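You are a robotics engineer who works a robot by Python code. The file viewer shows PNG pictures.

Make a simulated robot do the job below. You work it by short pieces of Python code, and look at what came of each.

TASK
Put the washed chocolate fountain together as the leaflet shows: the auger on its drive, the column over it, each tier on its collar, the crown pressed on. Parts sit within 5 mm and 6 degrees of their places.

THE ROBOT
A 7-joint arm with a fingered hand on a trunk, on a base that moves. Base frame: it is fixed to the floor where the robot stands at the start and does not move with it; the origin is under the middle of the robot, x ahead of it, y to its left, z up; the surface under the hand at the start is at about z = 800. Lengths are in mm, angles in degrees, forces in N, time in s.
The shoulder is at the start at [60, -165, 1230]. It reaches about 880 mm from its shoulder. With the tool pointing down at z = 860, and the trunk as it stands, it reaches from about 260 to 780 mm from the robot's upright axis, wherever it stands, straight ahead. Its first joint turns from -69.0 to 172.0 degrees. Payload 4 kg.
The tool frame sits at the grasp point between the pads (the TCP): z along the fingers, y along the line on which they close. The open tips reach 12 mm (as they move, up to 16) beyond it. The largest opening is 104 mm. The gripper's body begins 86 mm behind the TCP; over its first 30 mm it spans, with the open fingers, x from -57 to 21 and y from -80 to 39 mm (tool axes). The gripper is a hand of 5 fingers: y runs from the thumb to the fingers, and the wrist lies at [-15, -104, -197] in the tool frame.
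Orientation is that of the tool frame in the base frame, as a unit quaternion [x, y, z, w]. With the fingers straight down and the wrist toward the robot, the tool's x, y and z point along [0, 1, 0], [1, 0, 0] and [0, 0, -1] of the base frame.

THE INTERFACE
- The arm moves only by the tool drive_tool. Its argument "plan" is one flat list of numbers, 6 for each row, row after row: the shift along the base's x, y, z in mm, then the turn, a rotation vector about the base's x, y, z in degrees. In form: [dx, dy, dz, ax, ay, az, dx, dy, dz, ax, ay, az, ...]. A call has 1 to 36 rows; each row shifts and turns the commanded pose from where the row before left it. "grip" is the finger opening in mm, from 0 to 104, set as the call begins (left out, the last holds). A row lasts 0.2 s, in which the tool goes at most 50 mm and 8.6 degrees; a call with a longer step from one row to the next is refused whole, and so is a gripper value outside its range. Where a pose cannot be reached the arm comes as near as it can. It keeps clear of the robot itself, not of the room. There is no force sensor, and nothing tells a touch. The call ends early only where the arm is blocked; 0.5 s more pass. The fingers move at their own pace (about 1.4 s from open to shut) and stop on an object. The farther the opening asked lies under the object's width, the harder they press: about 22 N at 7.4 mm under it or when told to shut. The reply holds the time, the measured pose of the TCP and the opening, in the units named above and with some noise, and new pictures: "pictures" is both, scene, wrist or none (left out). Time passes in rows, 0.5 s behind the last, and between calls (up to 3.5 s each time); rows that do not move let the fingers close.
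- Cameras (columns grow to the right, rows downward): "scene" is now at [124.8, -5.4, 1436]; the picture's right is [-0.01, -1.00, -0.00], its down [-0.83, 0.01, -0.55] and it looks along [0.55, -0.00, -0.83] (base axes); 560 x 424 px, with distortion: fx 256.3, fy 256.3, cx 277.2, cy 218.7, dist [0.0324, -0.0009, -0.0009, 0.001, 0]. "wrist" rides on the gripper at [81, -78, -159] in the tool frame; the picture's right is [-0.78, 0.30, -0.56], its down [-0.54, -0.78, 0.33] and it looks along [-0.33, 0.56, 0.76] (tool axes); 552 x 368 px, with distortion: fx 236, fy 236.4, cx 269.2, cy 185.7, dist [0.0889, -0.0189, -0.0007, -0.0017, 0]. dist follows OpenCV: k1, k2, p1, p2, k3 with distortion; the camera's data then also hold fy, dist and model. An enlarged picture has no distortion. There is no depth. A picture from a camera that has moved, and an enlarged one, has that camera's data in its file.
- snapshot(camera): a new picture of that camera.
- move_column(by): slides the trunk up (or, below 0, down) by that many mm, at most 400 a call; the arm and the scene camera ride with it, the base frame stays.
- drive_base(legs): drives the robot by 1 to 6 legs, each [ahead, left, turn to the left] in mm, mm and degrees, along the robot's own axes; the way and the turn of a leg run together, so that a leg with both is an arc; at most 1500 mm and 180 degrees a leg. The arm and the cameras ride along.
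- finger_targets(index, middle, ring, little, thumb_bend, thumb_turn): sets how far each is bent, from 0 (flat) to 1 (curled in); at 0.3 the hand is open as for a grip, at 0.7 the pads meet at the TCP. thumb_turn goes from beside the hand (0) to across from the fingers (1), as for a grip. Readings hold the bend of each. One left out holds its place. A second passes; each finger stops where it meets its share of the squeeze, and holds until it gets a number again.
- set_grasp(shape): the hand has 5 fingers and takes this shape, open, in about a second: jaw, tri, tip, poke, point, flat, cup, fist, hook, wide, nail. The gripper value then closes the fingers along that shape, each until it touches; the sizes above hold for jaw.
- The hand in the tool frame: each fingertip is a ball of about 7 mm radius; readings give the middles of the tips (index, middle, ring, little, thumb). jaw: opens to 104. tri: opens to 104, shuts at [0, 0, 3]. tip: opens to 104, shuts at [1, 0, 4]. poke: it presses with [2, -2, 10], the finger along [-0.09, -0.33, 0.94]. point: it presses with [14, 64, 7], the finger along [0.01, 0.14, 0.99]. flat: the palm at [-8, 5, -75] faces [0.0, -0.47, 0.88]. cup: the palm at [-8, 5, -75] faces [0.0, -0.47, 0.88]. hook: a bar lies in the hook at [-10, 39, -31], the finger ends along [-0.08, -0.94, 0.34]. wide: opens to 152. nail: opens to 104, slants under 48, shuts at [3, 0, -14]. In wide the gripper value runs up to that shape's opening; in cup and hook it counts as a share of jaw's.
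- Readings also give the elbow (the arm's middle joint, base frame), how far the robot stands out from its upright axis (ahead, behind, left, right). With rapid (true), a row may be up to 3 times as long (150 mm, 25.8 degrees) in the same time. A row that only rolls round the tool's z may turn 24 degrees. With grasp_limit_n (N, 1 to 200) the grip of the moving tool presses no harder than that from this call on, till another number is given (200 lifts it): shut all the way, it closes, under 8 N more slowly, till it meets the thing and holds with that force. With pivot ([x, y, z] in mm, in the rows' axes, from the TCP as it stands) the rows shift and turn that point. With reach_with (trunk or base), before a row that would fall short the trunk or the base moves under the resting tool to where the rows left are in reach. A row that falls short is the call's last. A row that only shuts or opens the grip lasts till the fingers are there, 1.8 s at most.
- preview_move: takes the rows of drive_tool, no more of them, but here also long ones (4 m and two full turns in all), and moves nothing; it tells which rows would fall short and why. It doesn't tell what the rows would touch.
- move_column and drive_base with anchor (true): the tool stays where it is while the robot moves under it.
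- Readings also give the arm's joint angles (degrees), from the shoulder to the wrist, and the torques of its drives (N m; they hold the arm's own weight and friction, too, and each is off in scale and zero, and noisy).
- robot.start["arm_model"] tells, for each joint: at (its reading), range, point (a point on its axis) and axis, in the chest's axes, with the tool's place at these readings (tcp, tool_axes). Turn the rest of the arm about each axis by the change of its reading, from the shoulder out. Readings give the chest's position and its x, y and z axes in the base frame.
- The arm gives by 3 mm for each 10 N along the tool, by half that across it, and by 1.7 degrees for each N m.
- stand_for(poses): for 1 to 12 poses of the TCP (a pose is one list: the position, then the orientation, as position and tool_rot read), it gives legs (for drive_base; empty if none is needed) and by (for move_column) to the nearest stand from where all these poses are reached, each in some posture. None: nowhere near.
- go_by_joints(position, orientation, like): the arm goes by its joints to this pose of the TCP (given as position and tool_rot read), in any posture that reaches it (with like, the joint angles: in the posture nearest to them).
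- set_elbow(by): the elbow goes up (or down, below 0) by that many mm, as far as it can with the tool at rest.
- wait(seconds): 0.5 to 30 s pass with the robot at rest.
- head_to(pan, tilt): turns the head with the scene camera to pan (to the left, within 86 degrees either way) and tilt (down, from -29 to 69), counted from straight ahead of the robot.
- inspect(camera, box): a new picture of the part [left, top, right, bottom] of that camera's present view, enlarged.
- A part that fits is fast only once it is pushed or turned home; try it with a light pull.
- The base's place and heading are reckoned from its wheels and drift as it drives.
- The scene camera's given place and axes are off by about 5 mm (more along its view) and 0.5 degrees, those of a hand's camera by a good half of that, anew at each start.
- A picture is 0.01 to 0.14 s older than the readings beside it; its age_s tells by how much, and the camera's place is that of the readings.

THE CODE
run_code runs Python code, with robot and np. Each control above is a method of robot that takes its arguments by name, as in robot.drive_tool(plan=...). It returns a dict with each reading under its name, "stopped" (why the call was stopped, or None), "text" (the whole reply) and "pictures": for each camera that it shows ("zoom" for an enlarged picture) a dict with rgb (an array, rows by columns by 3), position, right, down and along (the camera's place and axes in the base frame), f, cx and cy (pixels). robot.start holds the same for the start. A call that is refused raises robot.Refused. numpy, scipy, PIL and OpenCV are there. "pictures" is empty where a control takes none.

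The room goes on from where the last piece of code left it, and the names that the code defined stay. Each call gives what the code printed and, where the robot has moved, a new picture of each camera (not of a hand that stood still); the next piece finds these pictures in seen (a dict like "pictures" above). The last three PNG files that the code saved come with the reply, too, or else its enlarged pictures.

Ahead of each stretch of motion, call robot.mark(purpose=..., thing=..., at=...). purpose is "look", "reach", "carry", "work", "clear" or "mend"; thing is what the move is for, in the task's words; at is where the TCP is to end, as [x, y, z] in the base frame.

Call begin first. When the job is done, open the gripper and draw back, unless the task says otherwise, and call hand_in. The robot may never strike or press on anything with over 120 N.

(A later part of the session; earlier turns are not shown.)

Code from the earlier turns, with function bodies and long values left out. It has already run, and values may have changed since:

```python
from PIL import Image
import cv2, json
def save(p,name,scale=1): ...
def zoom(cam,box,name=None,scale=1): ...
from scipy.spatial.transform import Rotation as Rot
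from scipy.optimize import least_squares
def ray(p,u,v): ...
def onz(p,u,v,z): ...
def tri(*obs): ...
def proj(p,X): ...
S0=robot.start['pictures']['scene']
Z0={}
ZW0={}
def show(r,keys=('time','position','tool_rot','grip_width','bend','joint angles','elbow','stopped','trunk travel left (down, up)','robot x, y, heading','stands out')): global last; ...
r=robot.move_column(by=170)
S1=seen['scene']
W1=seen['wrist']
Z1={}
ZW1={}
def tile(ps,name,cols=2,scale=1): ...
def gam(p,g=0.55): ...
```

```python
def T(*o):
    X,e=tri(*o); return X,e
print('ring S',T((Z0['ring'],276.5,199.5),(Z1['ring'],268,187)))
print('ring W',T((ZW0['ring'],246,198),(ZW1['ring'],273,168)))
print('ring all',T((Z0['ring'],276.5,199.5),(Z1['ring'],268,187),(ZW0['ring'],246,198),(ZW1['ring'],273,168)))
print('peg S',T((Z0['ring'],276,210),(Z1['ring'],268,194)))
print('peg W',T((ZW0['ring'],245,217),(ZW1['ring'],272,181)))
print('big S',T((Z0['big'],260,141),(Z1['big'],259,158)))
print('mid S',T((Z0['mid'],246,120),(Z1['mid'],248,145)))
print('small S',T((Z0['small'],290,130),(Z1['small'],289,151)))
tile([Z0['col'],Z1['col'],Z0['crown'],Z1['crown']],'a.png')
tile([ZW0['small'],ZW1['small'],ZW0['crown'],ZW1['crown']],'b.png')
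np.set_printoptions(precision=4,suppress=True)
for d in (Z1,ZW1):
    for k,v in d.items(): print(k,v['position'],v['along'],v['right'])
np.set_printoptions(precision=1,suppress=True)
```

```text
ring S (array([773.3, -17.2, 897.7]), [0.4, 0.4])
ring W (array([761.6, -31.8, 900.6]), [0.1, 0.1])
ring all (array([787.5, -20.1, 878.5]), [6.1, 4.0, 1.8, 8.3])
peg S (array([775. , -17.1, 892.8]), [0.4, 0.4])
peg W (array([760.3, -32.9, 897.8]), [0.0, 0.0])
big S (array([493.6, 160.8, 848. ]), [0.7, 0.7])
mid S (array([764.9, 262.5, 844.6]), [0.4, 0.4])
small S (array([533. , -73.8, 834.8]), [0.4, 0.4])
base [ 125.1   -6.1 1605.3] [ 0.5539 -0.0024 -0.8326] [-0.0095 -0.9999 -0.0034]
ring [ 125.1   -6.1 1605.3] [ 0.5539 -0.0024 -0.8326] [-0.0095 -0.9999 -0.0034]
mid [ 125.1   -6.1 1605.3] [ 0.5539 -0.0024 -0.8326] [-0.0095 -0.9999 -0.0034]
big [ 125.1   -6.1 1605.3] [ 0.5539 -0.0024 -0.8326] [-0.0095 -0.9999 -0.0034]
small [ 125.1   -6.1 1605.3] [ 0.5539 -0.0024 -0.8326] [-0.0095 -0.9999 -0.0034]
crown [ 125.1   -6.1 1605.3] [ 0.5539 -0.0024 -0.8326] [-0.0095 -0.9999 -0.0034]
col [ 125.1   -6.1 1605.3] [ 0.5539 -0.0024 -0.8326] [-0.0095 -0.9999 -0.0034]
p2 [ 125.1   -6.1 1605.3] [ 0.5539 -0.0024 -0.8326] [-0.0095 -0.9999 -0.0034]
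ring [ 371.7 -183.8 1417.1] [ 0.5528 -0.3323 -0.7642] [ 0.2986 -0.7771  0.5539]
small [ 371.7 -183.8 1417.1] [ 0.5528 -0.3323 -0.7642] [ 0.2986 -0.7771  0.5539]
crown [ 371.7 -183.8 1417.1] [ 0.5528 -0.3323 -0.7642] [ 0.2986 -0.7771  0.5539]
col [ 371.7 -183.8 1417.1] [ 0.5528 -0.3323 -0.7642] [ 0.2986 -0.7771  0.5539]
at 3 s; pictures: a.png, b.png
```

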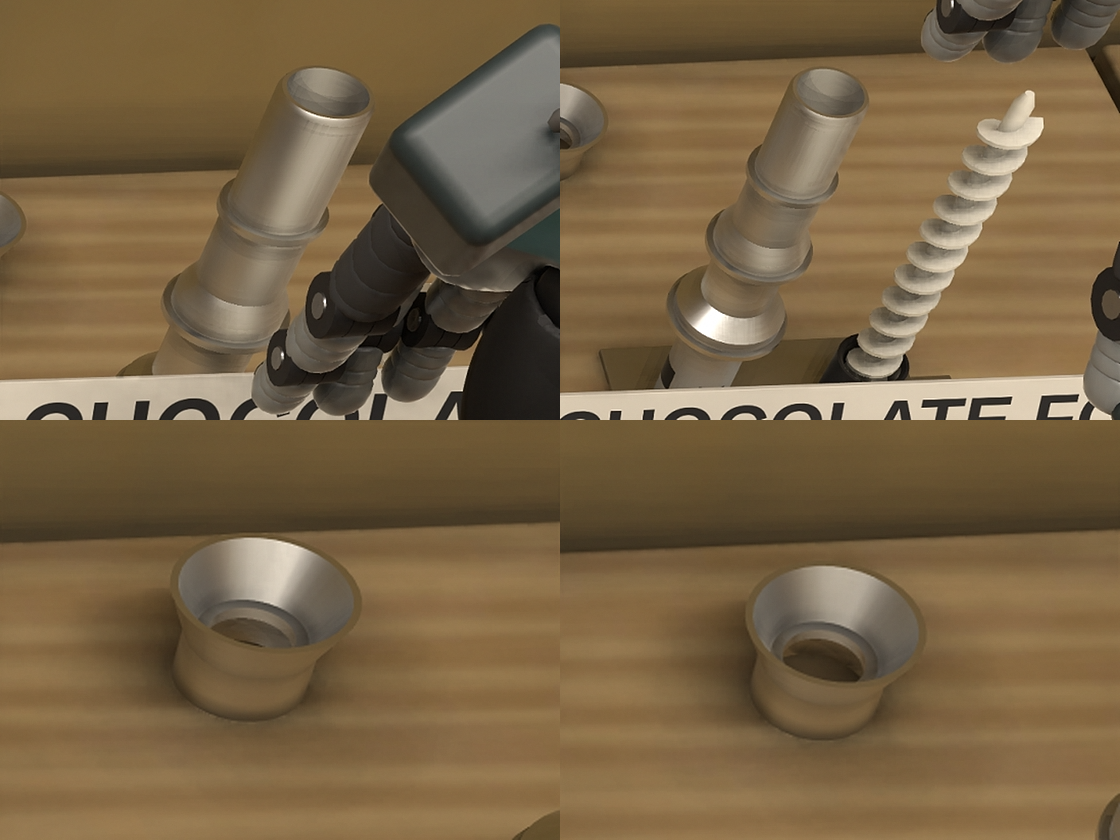

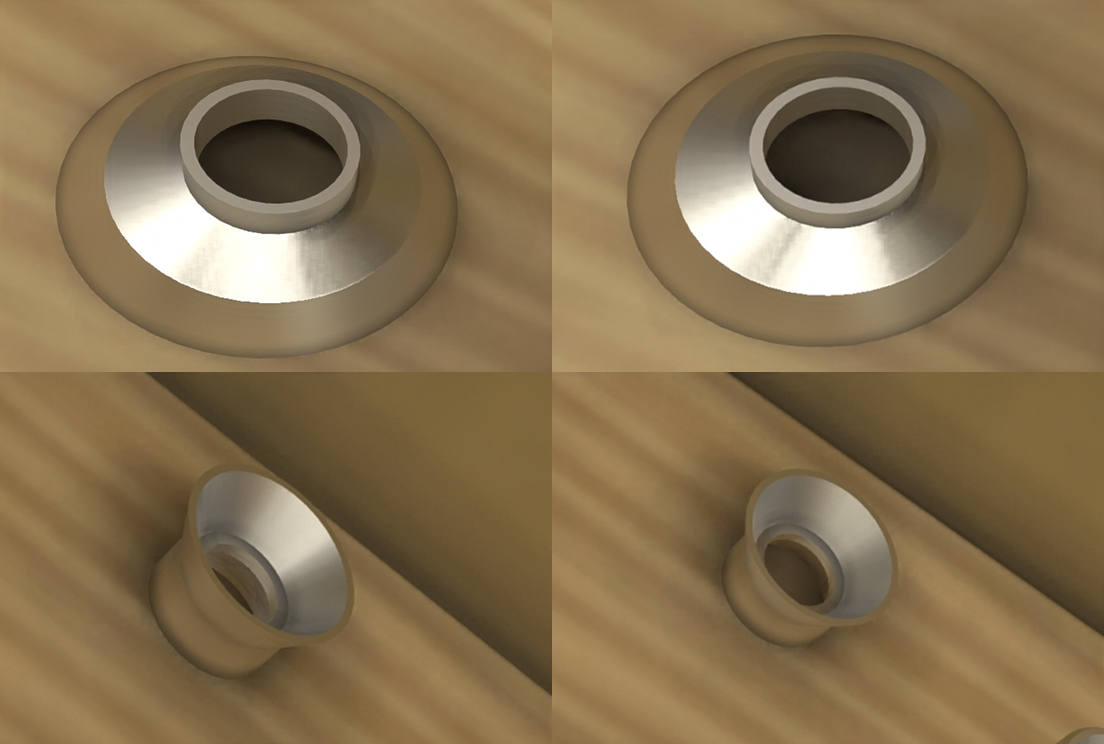

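```python
from scipy.ndimage import gaussian_filter, map_coordinates
def circ(c,r,th,R=None):
    P=np.stack([r*np.cos(th),r*np.sin(th),0*th],1)
    if R is not None: P=P@R.T
    return np.array(c)+P
def fitc(p,u,v,z,r,ws=(9,5,3,2),arc=None,fixr=False,R=None):
    # horizontal circle at height z, seeded by centre pixel and radius; returns centre, r, rms, points
    im=p['rgb'].astype(float); im=np.stack([gaussian_filter(np.log(im[...,k]+25),0.9) for k in range(3)],-1)
    c=onz(p,u,v,z); x=np.array([c[0],c[1],r])
    if arc is None: th=np.linspace(0,2*np.pi,120,endpoint=False)
    else:
        a0=np.arctan2(*(p['position']-c)[[1,0]])  # direction toward the camera
        th=a0+np.radians(np.concatenate([np.arange(a,b,2.5) for a,b in arc]))
    for w in ws:
        P=proj(p,circ([x[0],x[1],z],x[2],th,R)); P2=proj(p,circ([x[0],x[1],z],x[2],th+1e-3,R))
        t=P2-P;t/=np.linalg.norm(t,axis=1)[:,None];n=np.stack([t[:,1],-t[:,0]],1)
        s=np.arange(-w-.5,w+.51,.25)
        Q=P[:,None]+s[None,:,None]*n[:,None]
        val=np.stack([map_coordinates(im[...,k],[Q[...,1],Q[...,0]],order=1,mode='nearest') for k in range(3)],-1)
        g=np.linalg.norm(val[:,4:]-val[:,:-4],axis=2); sm=s[2:-2]
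        g=g*np.exp(-(sm/(1.5*w))**2)[None]
        k=g.argmax(1); E=P+sm[k][:,None]*n; gm=g.max(1)
        H,W=im.shape[:2]; ok=(E[:,0]>2)&(E[:,0]<W-3)&(E[:,1]>2)&(E[:,1]<H-3)
        wt=np.minimum(gm/(np.median(gm)+1e-9),1)*ok
        def res(y):
            return np.r_[wt*((proj(p,circ([y[0],y[1],z],y[2],th,R))-E)*n).sum(1),(y[2]-r)*(100 if fixr else 0.01)]
        o=least_squares(res,x,loss='cauchy',f_scale=0.8);x=o.x
    c=np.array([x[0],x[1],z])
    return dict(p=p,c=c,r=x[2],uv=proj(p,c)[0],ang=x[2]/np.linalg.norm(c-p['position']),med=float(np.median(np.abs(o.fun))),E=E,th=th,R=R)
def over(fs,base=None):
    p=fs[0]['p']; im=(p['rgb'] if base is None else base).copy()
    for f in fs:
        for q in proj(p,circ(f['c'],f['r'],f['th'][::2],f.get('R'))):
            cv2.circle(im,(int(round(q[0])),int(round(q[1]))),1,(255,0,0),-1)
        cv2.drawMarker(im,tuple(int(round(a)) for a in f['uv']),(0,255,0),cv2.MARKER_CROSS,7)
    return im
F={}
def add(name,view,p,u,v,z,r,**k):
    f=fitc(p,u,v,z,r,**k); F[(name,view)]=f
    print(name,view,f['c'],'r %.2f med %.2f'%(f['r'],f['med'])); return f
add('ring','S0',Z0['ring'],276.5,199.5,898,24);add('ring','S1',Z1['ring'],268,187,898,24)
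add('ring','W0',ZW0['ring'],246,198,898,24);add('ring','W1',ZW1['ring'],273,168,898,24)
add('smallhub','S0',Z0['small'],290,130,835,21);add('smallhub','S1',Z1['small'],289,151,835,21)
add('smallhub','W0',ZW0['small'],270,146,835,21);add('smallhub','W1',ZW1['small'],285,145,835,21)
add('bighub','S0',Z0['big'],260,140,848,30);add('bighub','S1',Z1['big'],259,158,848,30)
add('midhub','S0',Z0['mid'],246,120,845,26);add('midhub','S1',Z1['mid'],248,145,845,26)
add('crown','S0',Z0['crown'],266,172,835,28);add('crown','S1',Z1['crown'],276,204,835,28)
add('crown','W0',ZW0['crown'],272,183,835,28);add('crown','W1',ZW1['crown'],270,175,835,28)
add('coltop','S0',Z0['col'],329,93,1030,16.5);add('coltop','S1',Z1['col'],271,93,1030,16.5)
add('coltop','W0',ZW0['col'],436,116,1030,16.5)
ims=[over([f]) for f in F.values()]
def crop(f,im,h=150):
    u,v=f['uv'].astype(int); im=np.pad(im,((h,h),(h,h),(0,0))); return im[v+30:v+2*h-30,u:u+2*h]
tile([crop(f,i) for f,i in zip(F.values(),ims)],'a.png',4)
```

```text
ring S0 [773.7 -17.4 898. ] r 23.77 med 0.16
ring S1 [774.  -16.6 898. ] r 23.81 med 0.13
ring W0 [765.2 -31.  898. ] r 23.49 med 0.23
ring W1 [764.1 -31.4 898. ] r 23.52 med 0.22
smallhub S0 [532.6 -74.3 835. ] r 20.87 med 0.15
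smallhub S1 [531.5 -73.3 835. ] r 20.90 med 0.08
smallhub W0 [524.7 -83.2 835. ] r 20.82 med 0.08
smallhub W1 [522.2 -84.4 835. ] r 20.74 med 0.02
bighub S0 [494.5 161.6 848. ] r 29.75 med 0.04
bighub S1 [495.5 162.5 848. ] r 28.17 med 0.52
midhub S0 [765.2 261.1 845. ] r 23.74 med 0.61
midhub S1 [764.8 263.5 845. ] r 25.21 med 0.23
crown S0 [ 909.7 -309.6  835. ] r 26.08 med 0.14
crown S1 [ 911.6 -309.7  835. ] r 26.11 med 0.20
crown W0 [ 901.4 -322.8  835. ] r 25.86 med 0.15
crown W1 [ 901.6 -324.2  835. ] r 25.93 med 0.23
coltop S0 [ 720.  -347.6 1030. ] r 14.35 med 0.26
coltop S1 [ 723.9 -350.1 1030. ] r 14.64 med 0.26
coltop W0 [ 712.8 -359.1 1030. ] r 14.04 med 0.24
at 3 s; pictures: a.png
```

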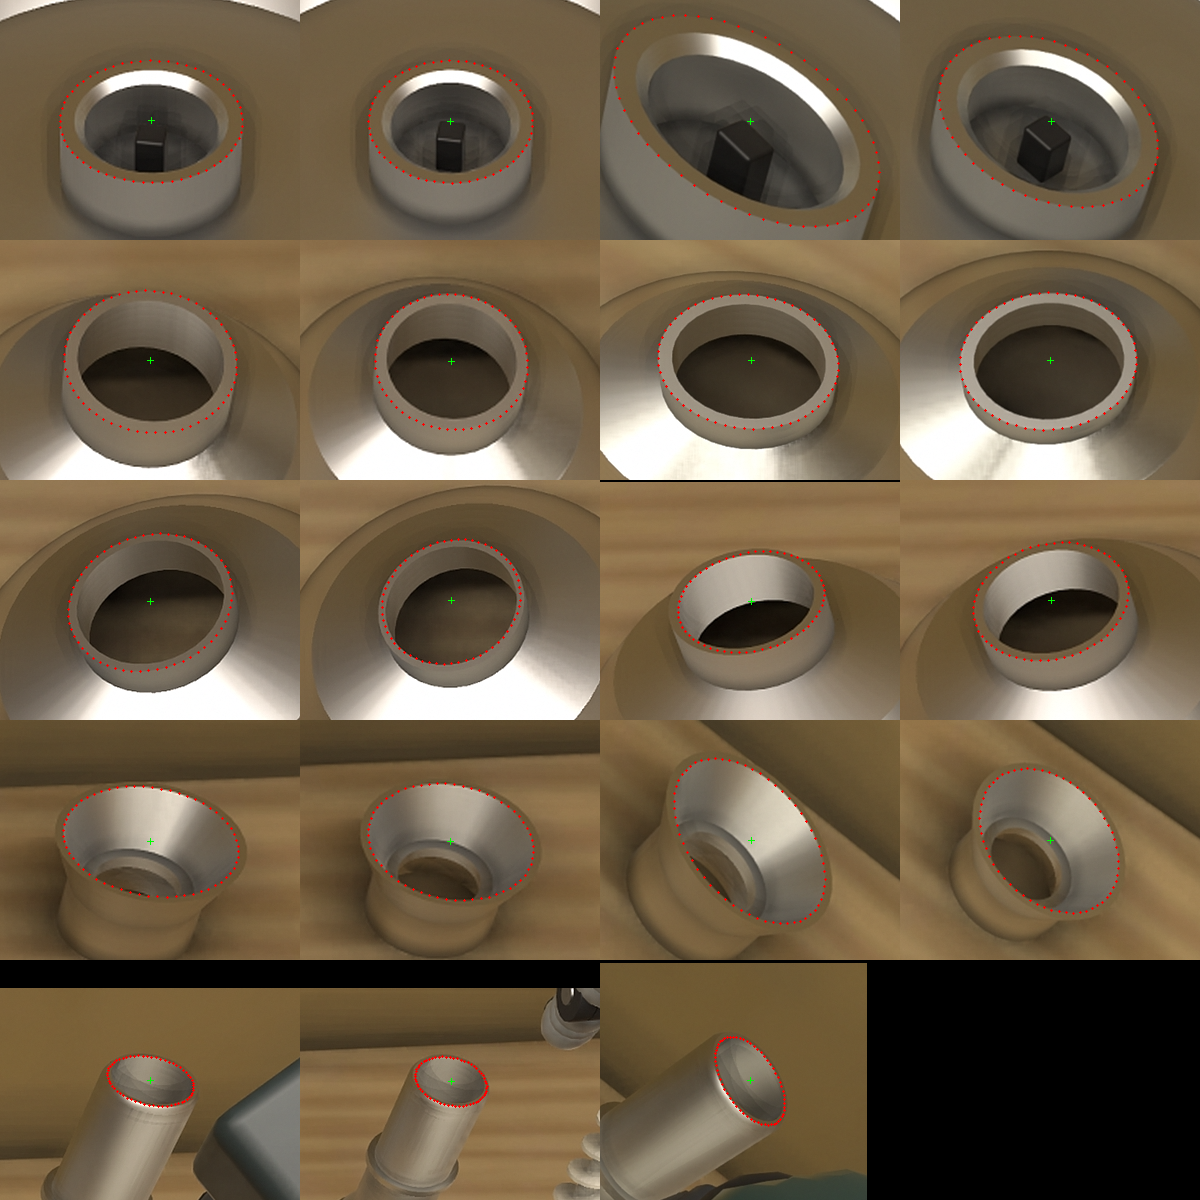

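```python
def tf(name,*views): return tri(*[(F[(name,v)]['p'],*F[(name,v)]['uv']) for v in views])
for n in ['ring','smallhub','crown','coltop']: print(n,tf(n,'S0','S1'))
for n in ['ring','smallhub','crown']: print(n,'W',tf(n,'W0','W1'))
def axz(p,u,v,xy):
    # height on the vertical axis xy that is nearest to the ray
    o,d=ray(p,u,v); t=((np.array(xy)-o[:2])@d[:2])/(d[:2]@d[:2]); X=o+t*d
    return round(X[2],1), round(float(np.linalg.norm(X[:2]-xy)),1)
def fitax(p,xy,z,r,arc=None,ws=(8,5,3,2)):
    u,v=proj(p,[xy[0],xy[1],z])[0]; f=fitc(p,u,v,z,r,arc=arc,ws=ws)
    z2,off=axz(p,*f['uv'],xy); r2=f['ang']*np.linalg.norm(np.r_[xy,z2]-p['position'])
    print('z %.1f r %.1f off %.1f med %.2f'%(z2,r2,off,f['med'])); return f
cxy=tf('coltop','S0','S1')[0][:2]
p=Z1['col']
for uv in [(232,173),(199,243),(167,308)]: print(axz(p,*uv,cxy))
fs=[fitax(p,cxy,axz(p,*uv,cxy)[0],r,arc=[(-110,110)]) for uv,r in [((232,173),20),((199,243),24),((167,308),28)]]
im1=over(fs)
# tiers
ims=[im1]
for nm,hub,specs in [('small',F[('smallhub','S1')],[(822,21,[(-60,60)]),(806,40,[(-100,100)]),(797,52,[(-130,130)])]),
   ('mid',F[('midhub','S1')],[(831,25,[(-60,60)]),(812,52,[(-100,100)]),(797,68,[(-130,130)])]),
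   ('big',F[('bighub','S1')],[(835,30,[(-60,60)]),(812,64,[(-100,100)]),(797,86,[(-130,130)])])]:
    print(nm); ims.append(over([fitax(hub['p'],hub['c'][:2],z,r,arc=a,ws=(14,8,4,2)) for z,r,a in specs]))
print('bowl');rxy=F[('ring','S1')]['c'][:2]
ims.append(over([fitax(Z1['base'],rxy,z,r,arc=a,ws=(12,8,4,2)) for z,r,a in [(915,130,None),(880,78,None),(880,24,[(-60,60)]),(797,95,[(-40,40)])]]))
print('crown')
ims.append(over([fitax(Z1['crown'],F[('crown','S1')]['c'][:2],z,r,arc=a,ws=(8,4,2)) for z,r,a in [(835,28.5,[(-180,-60),(60,180)]),(798,21,[(-80,80)])]]))
tile(ims,'a.png')
```

```text
ring (array([774.3, -17. , 897.5]), [0.4, 0.4])
smallhub (array([526.9, -72.9, 843.6]), [0.4, 0.4])
crown (array([ 916.5, -311.9,  830. ]), [0.3, 0.3])
coltop (array([ 733.3, -355.3, 1021. ]), [0.1, 0.1])
ring W (array([761.7, -32.4, 901.2]), [0.0, 0.0])
smallhub W (array([516.8, -88.2, 856.1]), [0.2, 0.2])
crown W (array([ 902.5, -323.8,  834.1]), [0.7, 0.7])
(np.float64(972.4), 0.4)
(np.float64(926.0), 0.6)
(np.float64(878.7), 1.4)
z 973.6 r 19.8 off 0.6 med 0.14
z 926.6 r 24.4 off 0.7 med 0.21
z 873.8 r 28.7 off 0.9 med 0.22
small
z 819.9 r 21.0 off 0.1 med 0.02
z 809.8 r 38.5 off 0.1 med 0.04
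z 793.0 r 50.2 off 0.2 med 0.15
mid
z 829.4 r 25.5 off 0.0 med 0.02
z 817.9 r 50.9 off 0.1 med 0.20
z 797.8 r 68.0 off 0.3 med 0.24
big
z 829.3 r 29.9 off 0.6 med 0.07
z 816.3 r 63.3 off 0.7 med 0.03
z 792.6 r 85.5 off 0.9 med 0.18
bowl
z 911.8 r 127.1 off 0.1 med 0.23
z 879.6 r 76.0 off 0.3 med 0.24
z 881.1 r 23.1 off 0.1 med 0.03
z 792.7 r 81.0 off 3.3 med 0.27
crown
z 833.1 r 27.8 off 0.2 med 0.49
z 802.5 r 20.4 off 0.2 med 0.14
at 3 s; pictures: a.png
```

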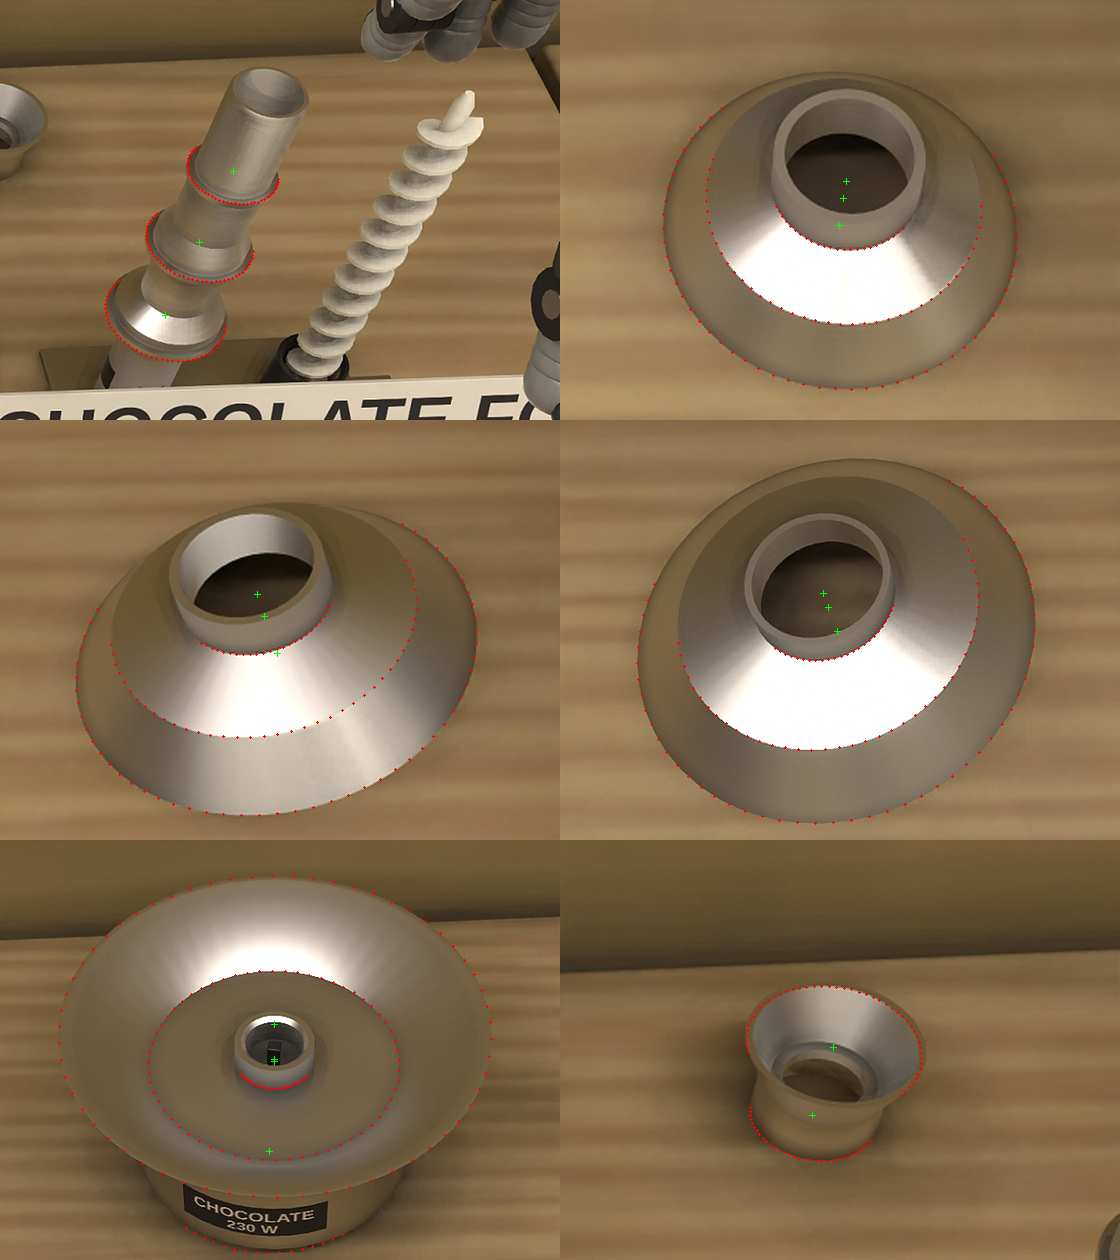

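```python
AM=robot.start['arm_model']
q0=np.array(AM['at']);PT=np.array(AM['point']);AX=np.array(AM['axis']);AX/=np.linalg.norm(AX,axis=1)[:,None]
RNG=np.array(AM['range']); T0=np.array(AM['tcp']); R0=np.array(AM['tool_axes']).T
def fk(q):
    R=np.eye(3);t=np.zeros(3);pts=[]
    for i in range(7):
        pts.append(R@PT[i]+t)
        Ri=Rot.from_rotvec(AX[i]*np.radians(q[i]-q0[i])).as_matrix()
        t=t+R@(PT[i]-Ri@PT[i]);R=R@Ri
    return R@T0+t,R@R0,np.array(pts)
def ik(pos,R,chest,seed=None,n=6):
    best=None;rng=np.random.default_rng(0)
    mid=RNG.mean(1);half=(RNG[:,1]-RNG[:,0])/2
    for k in range(n):
        s=(q0 if seed is None else np.array(seed,float)) if k==0 else mid+half*rng.uniform(-.6,.6,7)
        def res(q):
            p,Rr,_=fk(q)
            return np.r_[p+chest-pos,300*Rot.from_matrix(Rr@R.T).as_rotvec(),1.0*((q-mid)/half)**3]
        o=least_squares(res,np.clip(s,RNG[:,0]+1,RNG[:,1]-1),bounds=(RNG[:,0],RNG[:,1]),max_nfev=60)
        if best is None or o.cost<best.cost: best=o
    return best.x,np.linalg.norm(best.fun[:6]),fk(best.x)[2]+chest
RD=np.array([[0,1,0],[1,0,0],[0,0,-1.]]).T
def Rz(a): return Rot.from_euler('z',a,degrees=True).as_matrix()
def Rdown(yaw,lean=0): return Rz(yaw)@Rot.from_euler('y',-lean,degrees=True).as_matrix()@RD
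def Rside(head,phi,roll=0):
    p=np.radians(phi); z=np.array([np.cos(p),0,-np.sin(p)]);x=np.array([np.sin(p),0,np.cos(p)]);y=np.cross(z,x)
    return Rz(head)@Rot.from_euler('x',roll,degrees=True).as_matrix()@np.stack([x,y,z],1)
# auger, rack, wall, leaflet
p=ZW1['col']
print('colbottom W',onz(p,136,220,803),'cup bottom W',onz(p,252,286,803))
cup=onz(p,252,286,803)[:2]-onz(p,136,220,803)[:2]+cxy; print('cup',cup)
print('cup top z',axz(p,276,276,onz(p,252,286,803)[:2]))
print('tip',axz(Z1['col'],470,92,cup),'top flight',axz(Z1['col'],450,128,cup),'cup top',axz(Z1['col'],314,361,cup))
print('wall/table back',onz(S1,172,165,795),onz(Z1['crown'],280,121,795),onz(Z1['col'],490,48,795))
print('front',onz(S1,141,308,795),onz(S1,490,290,795))
print('leaf TL',tri((S0,361,151),(S1,342.5,201)),'TR',tri((S0,558.5,152),(S1,503,194.5)),'BL',onz(S1,334,288,797),'BR',onz(S1,468,283,797))
```

```text
colbottom W [ 725.1 -368.2  803. ] cup bottom W [ 730.1 -457.3  803. ]
cup [ 738.3 -444.4]
cup top z (np.float64(830.4), 0.9)
tip (np.float64(1015.6), 0.0) top flight (np.float64(994.5), 0.4) cup top (np.float64(830.7), 0.2)
wall/table back [952.3 450.7 795. ] [ 991.5 -333.4  795. ] [1004.9 -631.6  795. ]
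front [340.5 411.7 795. ] [ 387.7 -671.3  795. ]
leaf TL (array([ 534.9, -180.1, 1069.4]), [0.9, 0.9]) TR (array([ 614. , -689.2,  984.5]), [3.4, 3.4]) BL [ 394.5 -187.4  797. ] BR [ 409.4 -612.8  797. ]
at 3 s; pictures: none, as the robot has not moved
```

```python
poses={'auger':([738,-444,975],Rdown(0)),'augerUp':([738,-444,1130],Rdown(0)),'col':([733,-355,995],Rdown(0)),
'fLow':([774,-17,1050],Rdown(0)),'fHigh':([774,-17,1310],Rdown(0)),'crown':([910,-312,815],Rdown(0)),'crownL':([910,-312,815],Rdown(0,20)),
'big':([494,162,840],Rside(70,45)),'mid':([765,262,836],Rside(60,45)),'small':([530,-74,828],Rside(45,45)),
'tHigh':([774,-17,1170],Rside(45,45)),'tLow':([774,-17,963],Rside(45,45))}
import time;t=time.time()
for dx in (150,):
  for n,(P,R) in poses.items():
    for cz in (1130,1230,1320,1400):
        q,e,pts=ik(np.array(P,float),R,np.array([dx,-4,cz]),n=2)
        print(dx,n,cz,'err %.0f'%e,np.round(q).astype(int),'elbow',np.round(pts[3]))
print(time.time()-t)
```

```text
150 auger 1130 err 0 [-38 117  22  84 110 -38   6] elbow [ 322. -463. 1249.]
150 auger 1230 err 0 [-51 119  20  83 109 -23   8] elbow [ 351. -460. 1324.]
150 auger 1320 err 0 [ 33  63 -34  78  65 -51   5] elbow [ 313. -463. 1193.]
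150 auger 1400 err 0 [ 28  55 -31  70  61 -44  -1] elbow [ 319. -438. 1229.]
150 augerUp 1130 err 0 [-29 122  30  73 117 -58   1] elbow [ 315. -446. 1290.]
150 augerUp 1230 err 0 [-35 116  29  82 109 -48   6] elbow [ 314. -466. 1350.]
150 augerUp 1320 err 0 [-42 117  22  84 108 -34   8] elbow [ 329. -465. 1427.]
150 augerUp 1400 err 0 [-53 119  20  83 110 -21   8] elbow [ 357. -458. 1490.]
150 col 1130 err 0 [ 90  72 -80  96  76 -67  26] elbow [ 333. -482. 1135.]
150 col 1230 err 0 [  96   72 -104   97   72  -49   33] elbow [ 332. -482. 1239.]
150 col 1320 err 0 [ 39  64 -45  93  55 -55  26] elbow [ 322. -465. 1206.]
150 col 1400 err 0 [ 31  58 -42  86  49 -48  23] elbow [ 321. -445. 1243.]
150 fLow 1130 err 0 [105  28 -92  90  71 -79  65] elbow [ 507. -306. 1213.]
150 fLow 1230 err 0 [ 92  29 -89  94  58 -76  69] elbow [ 515. -313. 1240.]
150 fLow 1320 err 0 [ 77  28 -85  93  45 -74  69] elbow [ 509. -310. 1254.]
150 fLow 1400 err 0 [ 63  26 -78  88  33 -71  65] elbow [ 490. -297. 1262.]
150 fHigh 1130 err 0 [129  13 -89  52  91 -92  40] elbow [ 469. -221. 1342.]
150 fHigh 1230 err 0 [122  22 -91  73  86 -86  52] elbow [ 484. -271. 1400.]
150 fHigh 1320 err 0 [113  26 -92  85  78 -81  60] elbow [ 498. -295. 1444.]
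150 fHigh 1400 err 0 [104  28 -91  91  69 -78  65] elbow [ 508. -307. 1476.]
150 crown 1130 err 0 [ 77  35 -85  42  79 -44  10] elbow [ 490. -346. 1068.]
150 crown 1230 err 0 [ 66  24 -71  21  78 -36  -6] elbow [ 503. -287. 1110.]
150 crown 1320 err 27 [ 60  16 -52   7  72 -27 -22] elbow [ 501. -244. 1166.]
150 crown 1400 err 65 [ 56  16 -99   7 122 -16 -25] elbow [ 484. -238. 1214.]
150 crownL 1130 err 0 [ 63  45 -71  63  45 -28  35] elbow [ 436. -394. 1023.]
150 crownL 1230 err 0 [ 52  36 -61  48  43 -18  25] elbow [ 440. -350. 1063.]
150 crownL 1320 err 2 [ 53  15 -21   7  99 -13 -77] elbow [ 483. -248. 1137.]
150 crownL 1400 err 47 [  47   13   -2    7  108  -11 -105] elbow [ 466. -240. 1190.]
150 big 1130 err 0 [  4   7 -62 132 153  82 -87] elbow [ 239. -189.  792.]
150 big 1230 err 0 [ -5  11 -59 119 -33 -62  99] elbow [ 189. -214.  894.]
150 big 1320 err 0 [ -9  10 -56 104 -40 -47 108] elbow [ 169. -211.  985.]
150 big 1400 err 0 [-10   6 -52  88 -51 -34 119] elbow [ 161. -188. 1064.]
150 mid 1130 err 138 [  96   -8 -147   71  164   27   47] elbow [ 543. -104. 1148.]
150 mid 1230 err 0 [ 33 -15 -51  62 157  52 -69] elbow [396. -64. 965.]
150 mid 1320 err 0 [ 33 -19 -52  40 145  38 -54] elbow [ 394.  -41. 1063.]
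150 mid 1400 err 22 [ 42 -23 -90  16 154  29 -18] elbow [ 413.  -14. 1174.]
150 small 1130 err 11 [-22  17 -25 144 -24 -69  91] elbow [ 105. -257.  819.]
150 small 1230 err 0 [-24  25 -30 130 -32 -56 110] elbow [  98. -303.  940.]
150 small 1320 err 0 [-27  17 -24 114 -40 -39 113] elbow [  74. -257. 1021.]
150 small 1400 err 0 [-27   7 -18  97 -51 -23 119] elbow [  75. -204. 1089.]
150 tHigh 1130 err 0 [108  35 -83 104  56 -85 130] elbow [ 485. -341. 1222.]
150 tHigh 1230 err 0 [ 86  35 -74 111  39 -88 130] elbow [ 498. -345. 1219.]
150 tHigh 1320 err 12 [-66 147  58 113  40 -62 162] elbow [ 481. -336. 1432.]
150 tHigh 1400 err 0 [  22   -8  -15  109  164   79 -108] elbow [ 354. -115. 1097.]
150 tLow 1130 err 19 [-66 147  55 114  38 -61 164] elbow [ 481. -336. 1241.]
150 tLow 1230 err 0 [  19   -6  -16  107  164   73 -106] elbow [ 336. -125.  917.]
150 tLow 1320 err 0 [ 15   3 -23  98 164  61 -92] elbow [ 315. -175.  997.]
150 tLow 1400 err 0 [ 17  11 -34  87 161  51 -74] elbow [ 322. -218. 1084.]
14.974035263061523
at 3 s; pictures: none, as the robot has not moved
```

```python
robot.mark(purpose='reach',thing='auger',at=[738,-444,975])
r=robot.drive_base(legs=[[140,50,0]]); show(r); print(r['chest position'],r['chest axes'])
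```

```text
time : 4.6
position : [588.5, -216.7, 1259.3]
tool_rot : [0.707, 0.707, -0.001, -0.002]
grip_width : 103.5
bend : [0.3, 0.3, 0.3, 0.3, 0.3, 0.97]
joint angles : [-8.2, 120.3, 6.1, 131.0, 77.5, -44.3, 60.4]
elbow : [241.1, -407.8, 1568.9]
stopped : None
trunk travel left (down, up) : [-894.0, 16.0]
robot x, y, heading : [135.1, 48.0, -0.2]
stands out : [527.0, 240.0, 240.0, 543.0]
[140.7, 43.9, 1400.0] [[1.0, 0.0, -0.0021], [0.0, 1.0, 0.0031], [0.0021, -0.0031, 1.0]]
at 5 s; pictures: scene, wrist
```

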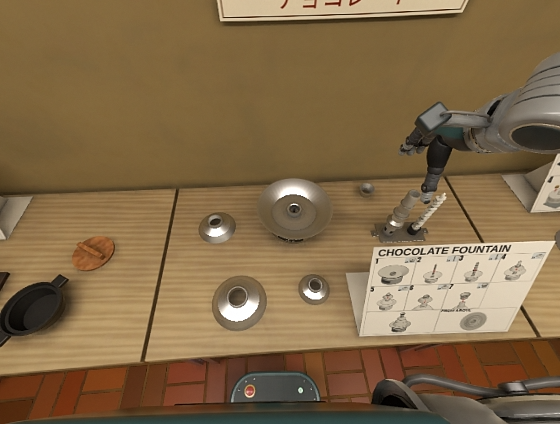

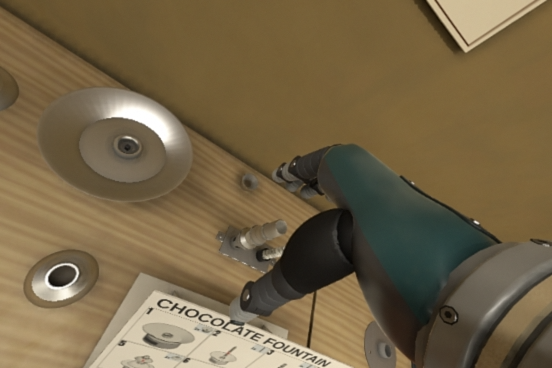

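```python
S2=seen['scene'];W2=seen['wrist'];r2=r
def zat(cam,X,half,ref=None):
    ref=ref or seen[cam]; u,v=proj(ref,X)[0]; H,W=ref['rgb'].shape[:2]; hy=half*H/W
    u=min(max(u,half),W-half);v=min(max(v,hy),H-hy)
    return zoom(cam,[int(round(u-half)),int(round(v-hy)),int(round(u+half)),int(round(v+hy))])
Z2={n:zat('scene',X,h) for n,(X,h) in dict(ring=([774,-17,895],24),small=([530,-74,820],26),big=([494,162,820],40),mid=([765,262,820],26),crown=([912,-310,820],24),col=([735,-400,915],44),fing=([588,-216,1270],44)).items()}
ZW2={n:zat('wrist',X,h) for n,(X,h) in dict(ring=([765,-31,895],28),small=([523,-85,820],48),crown=([902,-324,820],26),col=([727,-400,900],44)).items()}
save(Z2['col'],'a.png',2);save(ZW2['col'],'b.png',2);tile([Z2['fing'],gam(Z2['ring']),gam(ZW2['ring']),ZW2['small']],'c.png')
```

```text
at 5 s; pictures: a.png, b.png, c.png
```

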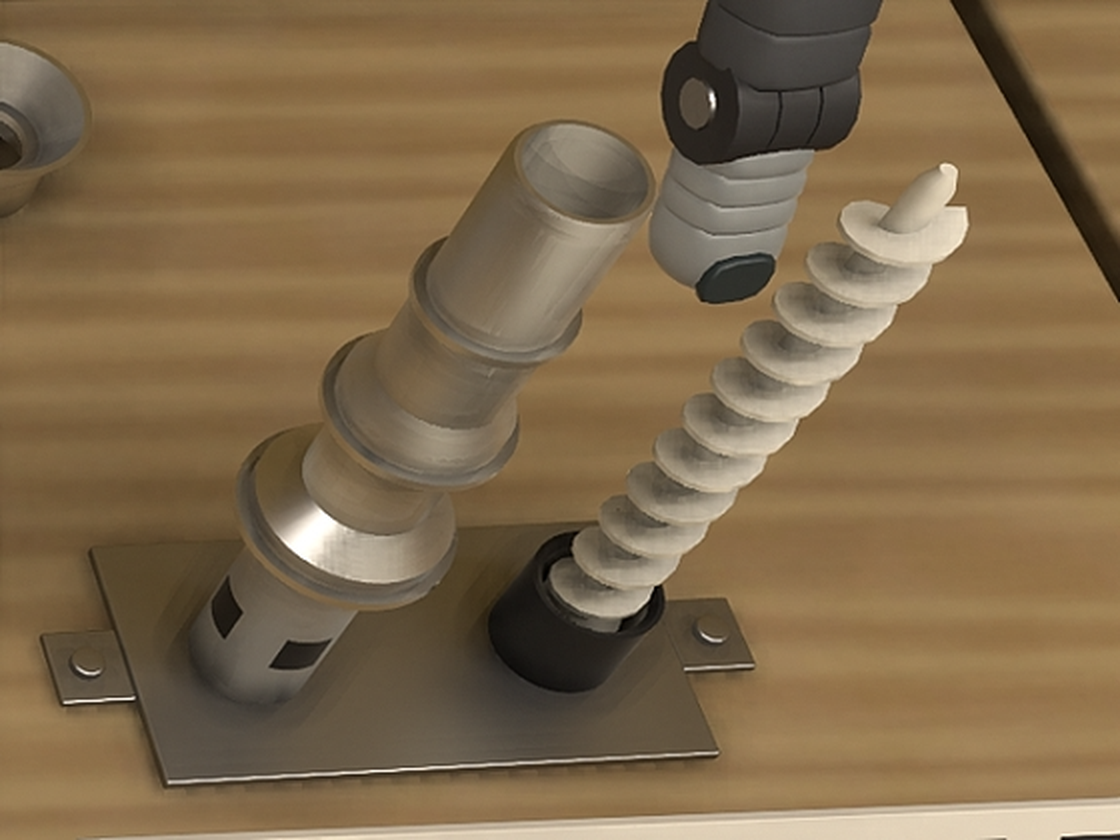

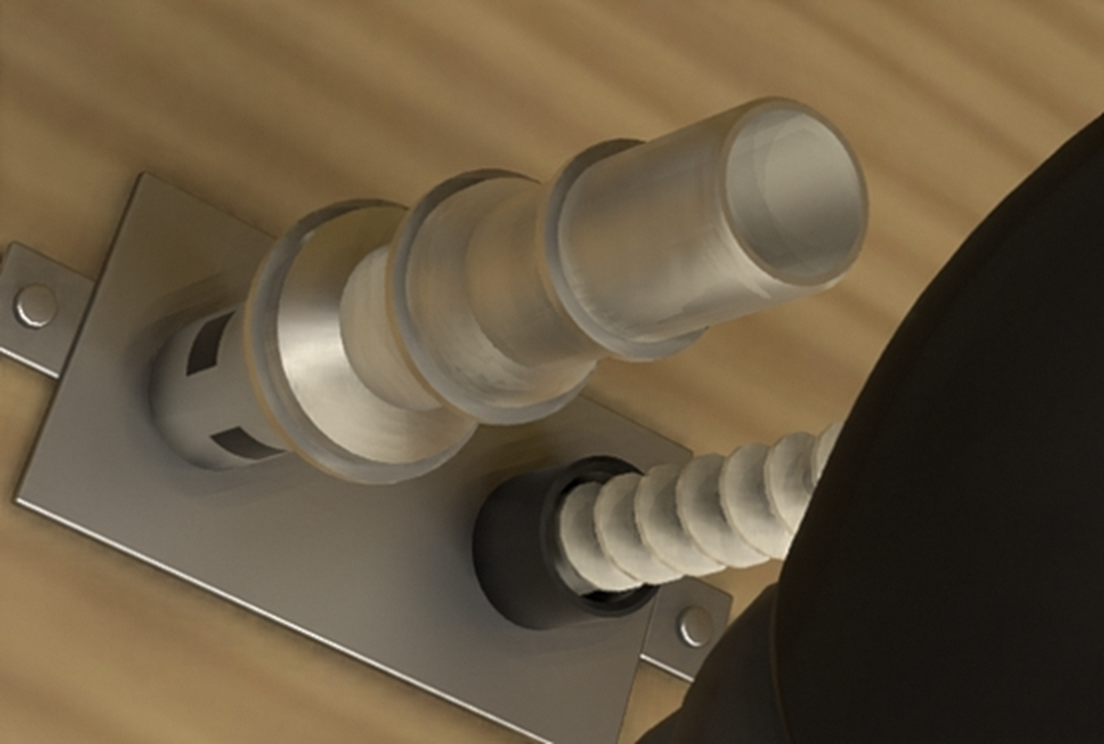

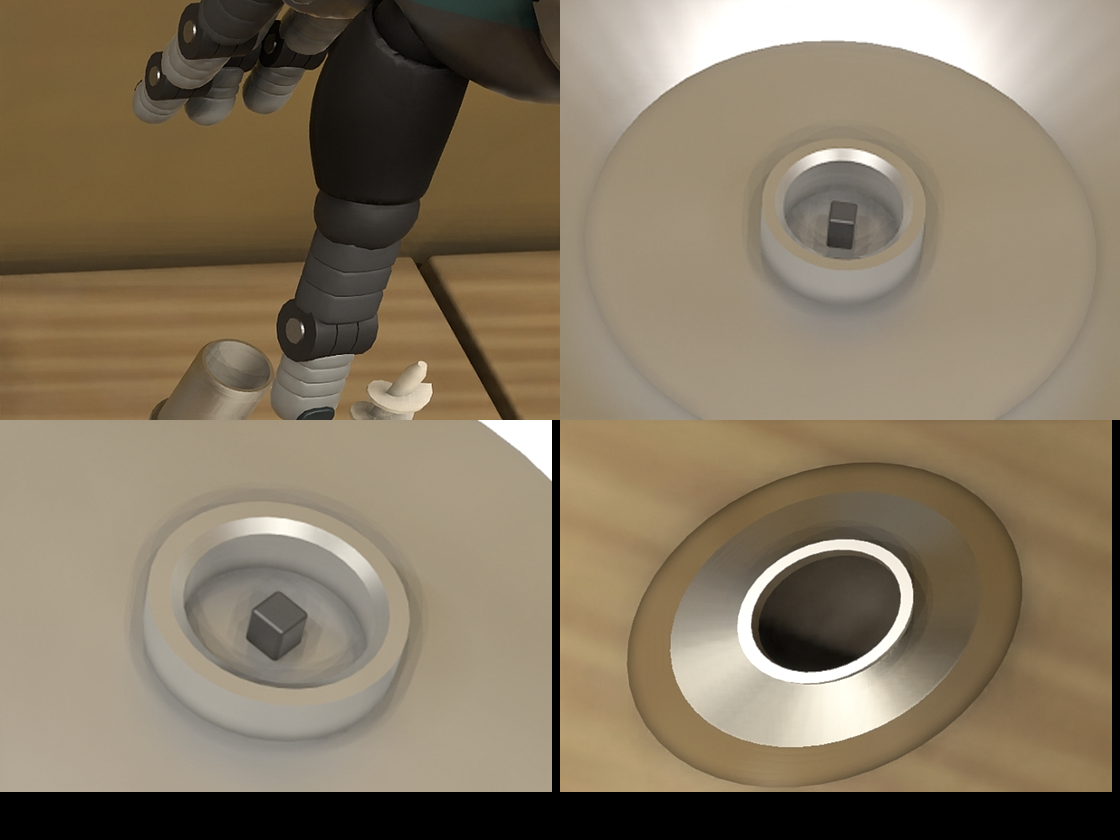

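```python
def pose(r): return np.array(r['position'],float),Rot.from_quat(r['tool_rot']).as_matrix()
def tips(r):
    P,R=pose(r); return P+np.array(r['fingertips'])@R.T
def seed(name,view,p,X,r,**k):
    u,v=proj(p,X)[0]; return add(name,view,p,u,v,X[2],r,**k)
add('ring','S2',Z2['ring'],283,204,898,23.8);add('ring','W2',ZW2['ring'],277,182,898,23.5)
add('smallhub','W2',ZW2['small'],265,192,835,20.8)
seed('smallhub','S2',Z2['small'],[531,-73,835],20.9,ws=(14,8,4,2))
seed('crown','S2',Z2['crown'],[911,-310,835],26.1,ws=(14,8,4,2));seed('crown','W2',ZW2['crown'],[902,-323,835],26,ws=(14,8,4,2))
seed('bighub','S2',Z2['big'],[495,162,848],29.8,ws=(12,6,3,2));seed('midhub','S2',Z2['mid'],[765,263,845],25.3,ws=(12,6,3,2))
add('coltop','S2',Z2['col'],292,86,1021,14.6,ws=(4,3,2));add('coltop','W2',ZW2['col'],397,95,1021,14.6,ws=(4,3,2))
ks=[k for k in F if k[1] in('S2','W2')]
tile([crop(F[k],over([F[k]])) for k in ks],'a.png',4)
zf=zat('scene',[588,-216,1262],40); zwf=zoom('wrist',[255,140,345,200]); zwt=zoom('wrist',[200,280,290,340])
def drawtips(p,r):
    im=p['rgb'].copy()
    for X in tips(r):
        u,v=proj(p,X)[0]; rad=p['f']*7/((X-p['position'])@p['along'])
        cv2.circle(im,(int(round(u)),int(round(v))),int(round(rad)),(255,0,0),1); print((round(u,1),round(v,1),round(rad,1)),end=' ')
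    print(); return im
tile([drawtips(zf,r2),drawtips(Z2['col'],r2),drawtips(zwf,r2),drawtips(zwt,r2)],'b.png')
```

```text
ring S2 [773.9 -18.3 898. ] r 23.82 med 0.17
ring W2 [766.1 -32.4 898. ] r 23.71 med 0.23
smallhub W2 [520.5 -86.4 835. ] r 20.87 med 0.02
smallhub S2 [531.9 -75.2 835. ] r 19.20 med 0.47
crown S2 [ 911.8 -310.8  835. ] r 26.12 med 0.20
crown W2 [ 903.8 -324.9  835. ] r 27.27 med 0.46
bighub S2 [494.3 160.8 848. ] r 28.18 med 0.52
midhub S2 [765.5 262.4 845. ] r 23.68 med 0.49
coltop S2 [ 732.8 -356.6 1021. ] r 15.05 med 0.45
coltop W2 [ 725.4 -370.6 1021. ] r 14.88 med 0.35
(np.float64(186.1), np.float64(73.1), np.float64(25.1)) (np.float64(244.9), np.float64(74.7), np.float64(25.0)) (np.float64(311.3), np.float64(63.4), np.float64(25.2)) (np.float64(400.6), np.float64(14.2), np.float64(26.0)) (np.float64(352.9), np.float64(402.7), np.float64(28.9)) 
(np.float64(238.1), np.float64(-171.2), np.float64(22.4)) (np.float64(290.7), np.float64(-169.7), np.float64(22.4)) (np.float64(350.2), np.float64(-179.9), np.float64(22.5)) (np.float64(430.1), np.float64(-223.9), np.float64(23.3)) (np.float64(387.4), np.float64(123.9), np.float64(25.8)) 
(np.float64(141.9), np.float64(190.3), np.float64(45.3)) (np.float64(220.6), np.float64(250.6), np.float64(43.9)) (np.float64(313.5), np.float64(298.9), np.float64(43.5)) (np.float64(462.1), np.float64(319.6), np.float64(45.4)) (np.float64(-101.8), np.float64(1007.6), np.float64(63.4)) 
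(np.float64(477.9), np.float64(-661.9), np.float64(45.9)) (np.float64(557.7), np.float64(-600.8), np.float64(44.5)) (np.float64(651.7), np.float64(-551.9), np.float64(44.1)) (np.float64(802.1), np.float64(-530.9), np.float64(46.0)) (np.float64(231.3), np.float64(165.5), np.float64(64.2))
at 5 s; pictures: a.png, b.png
```

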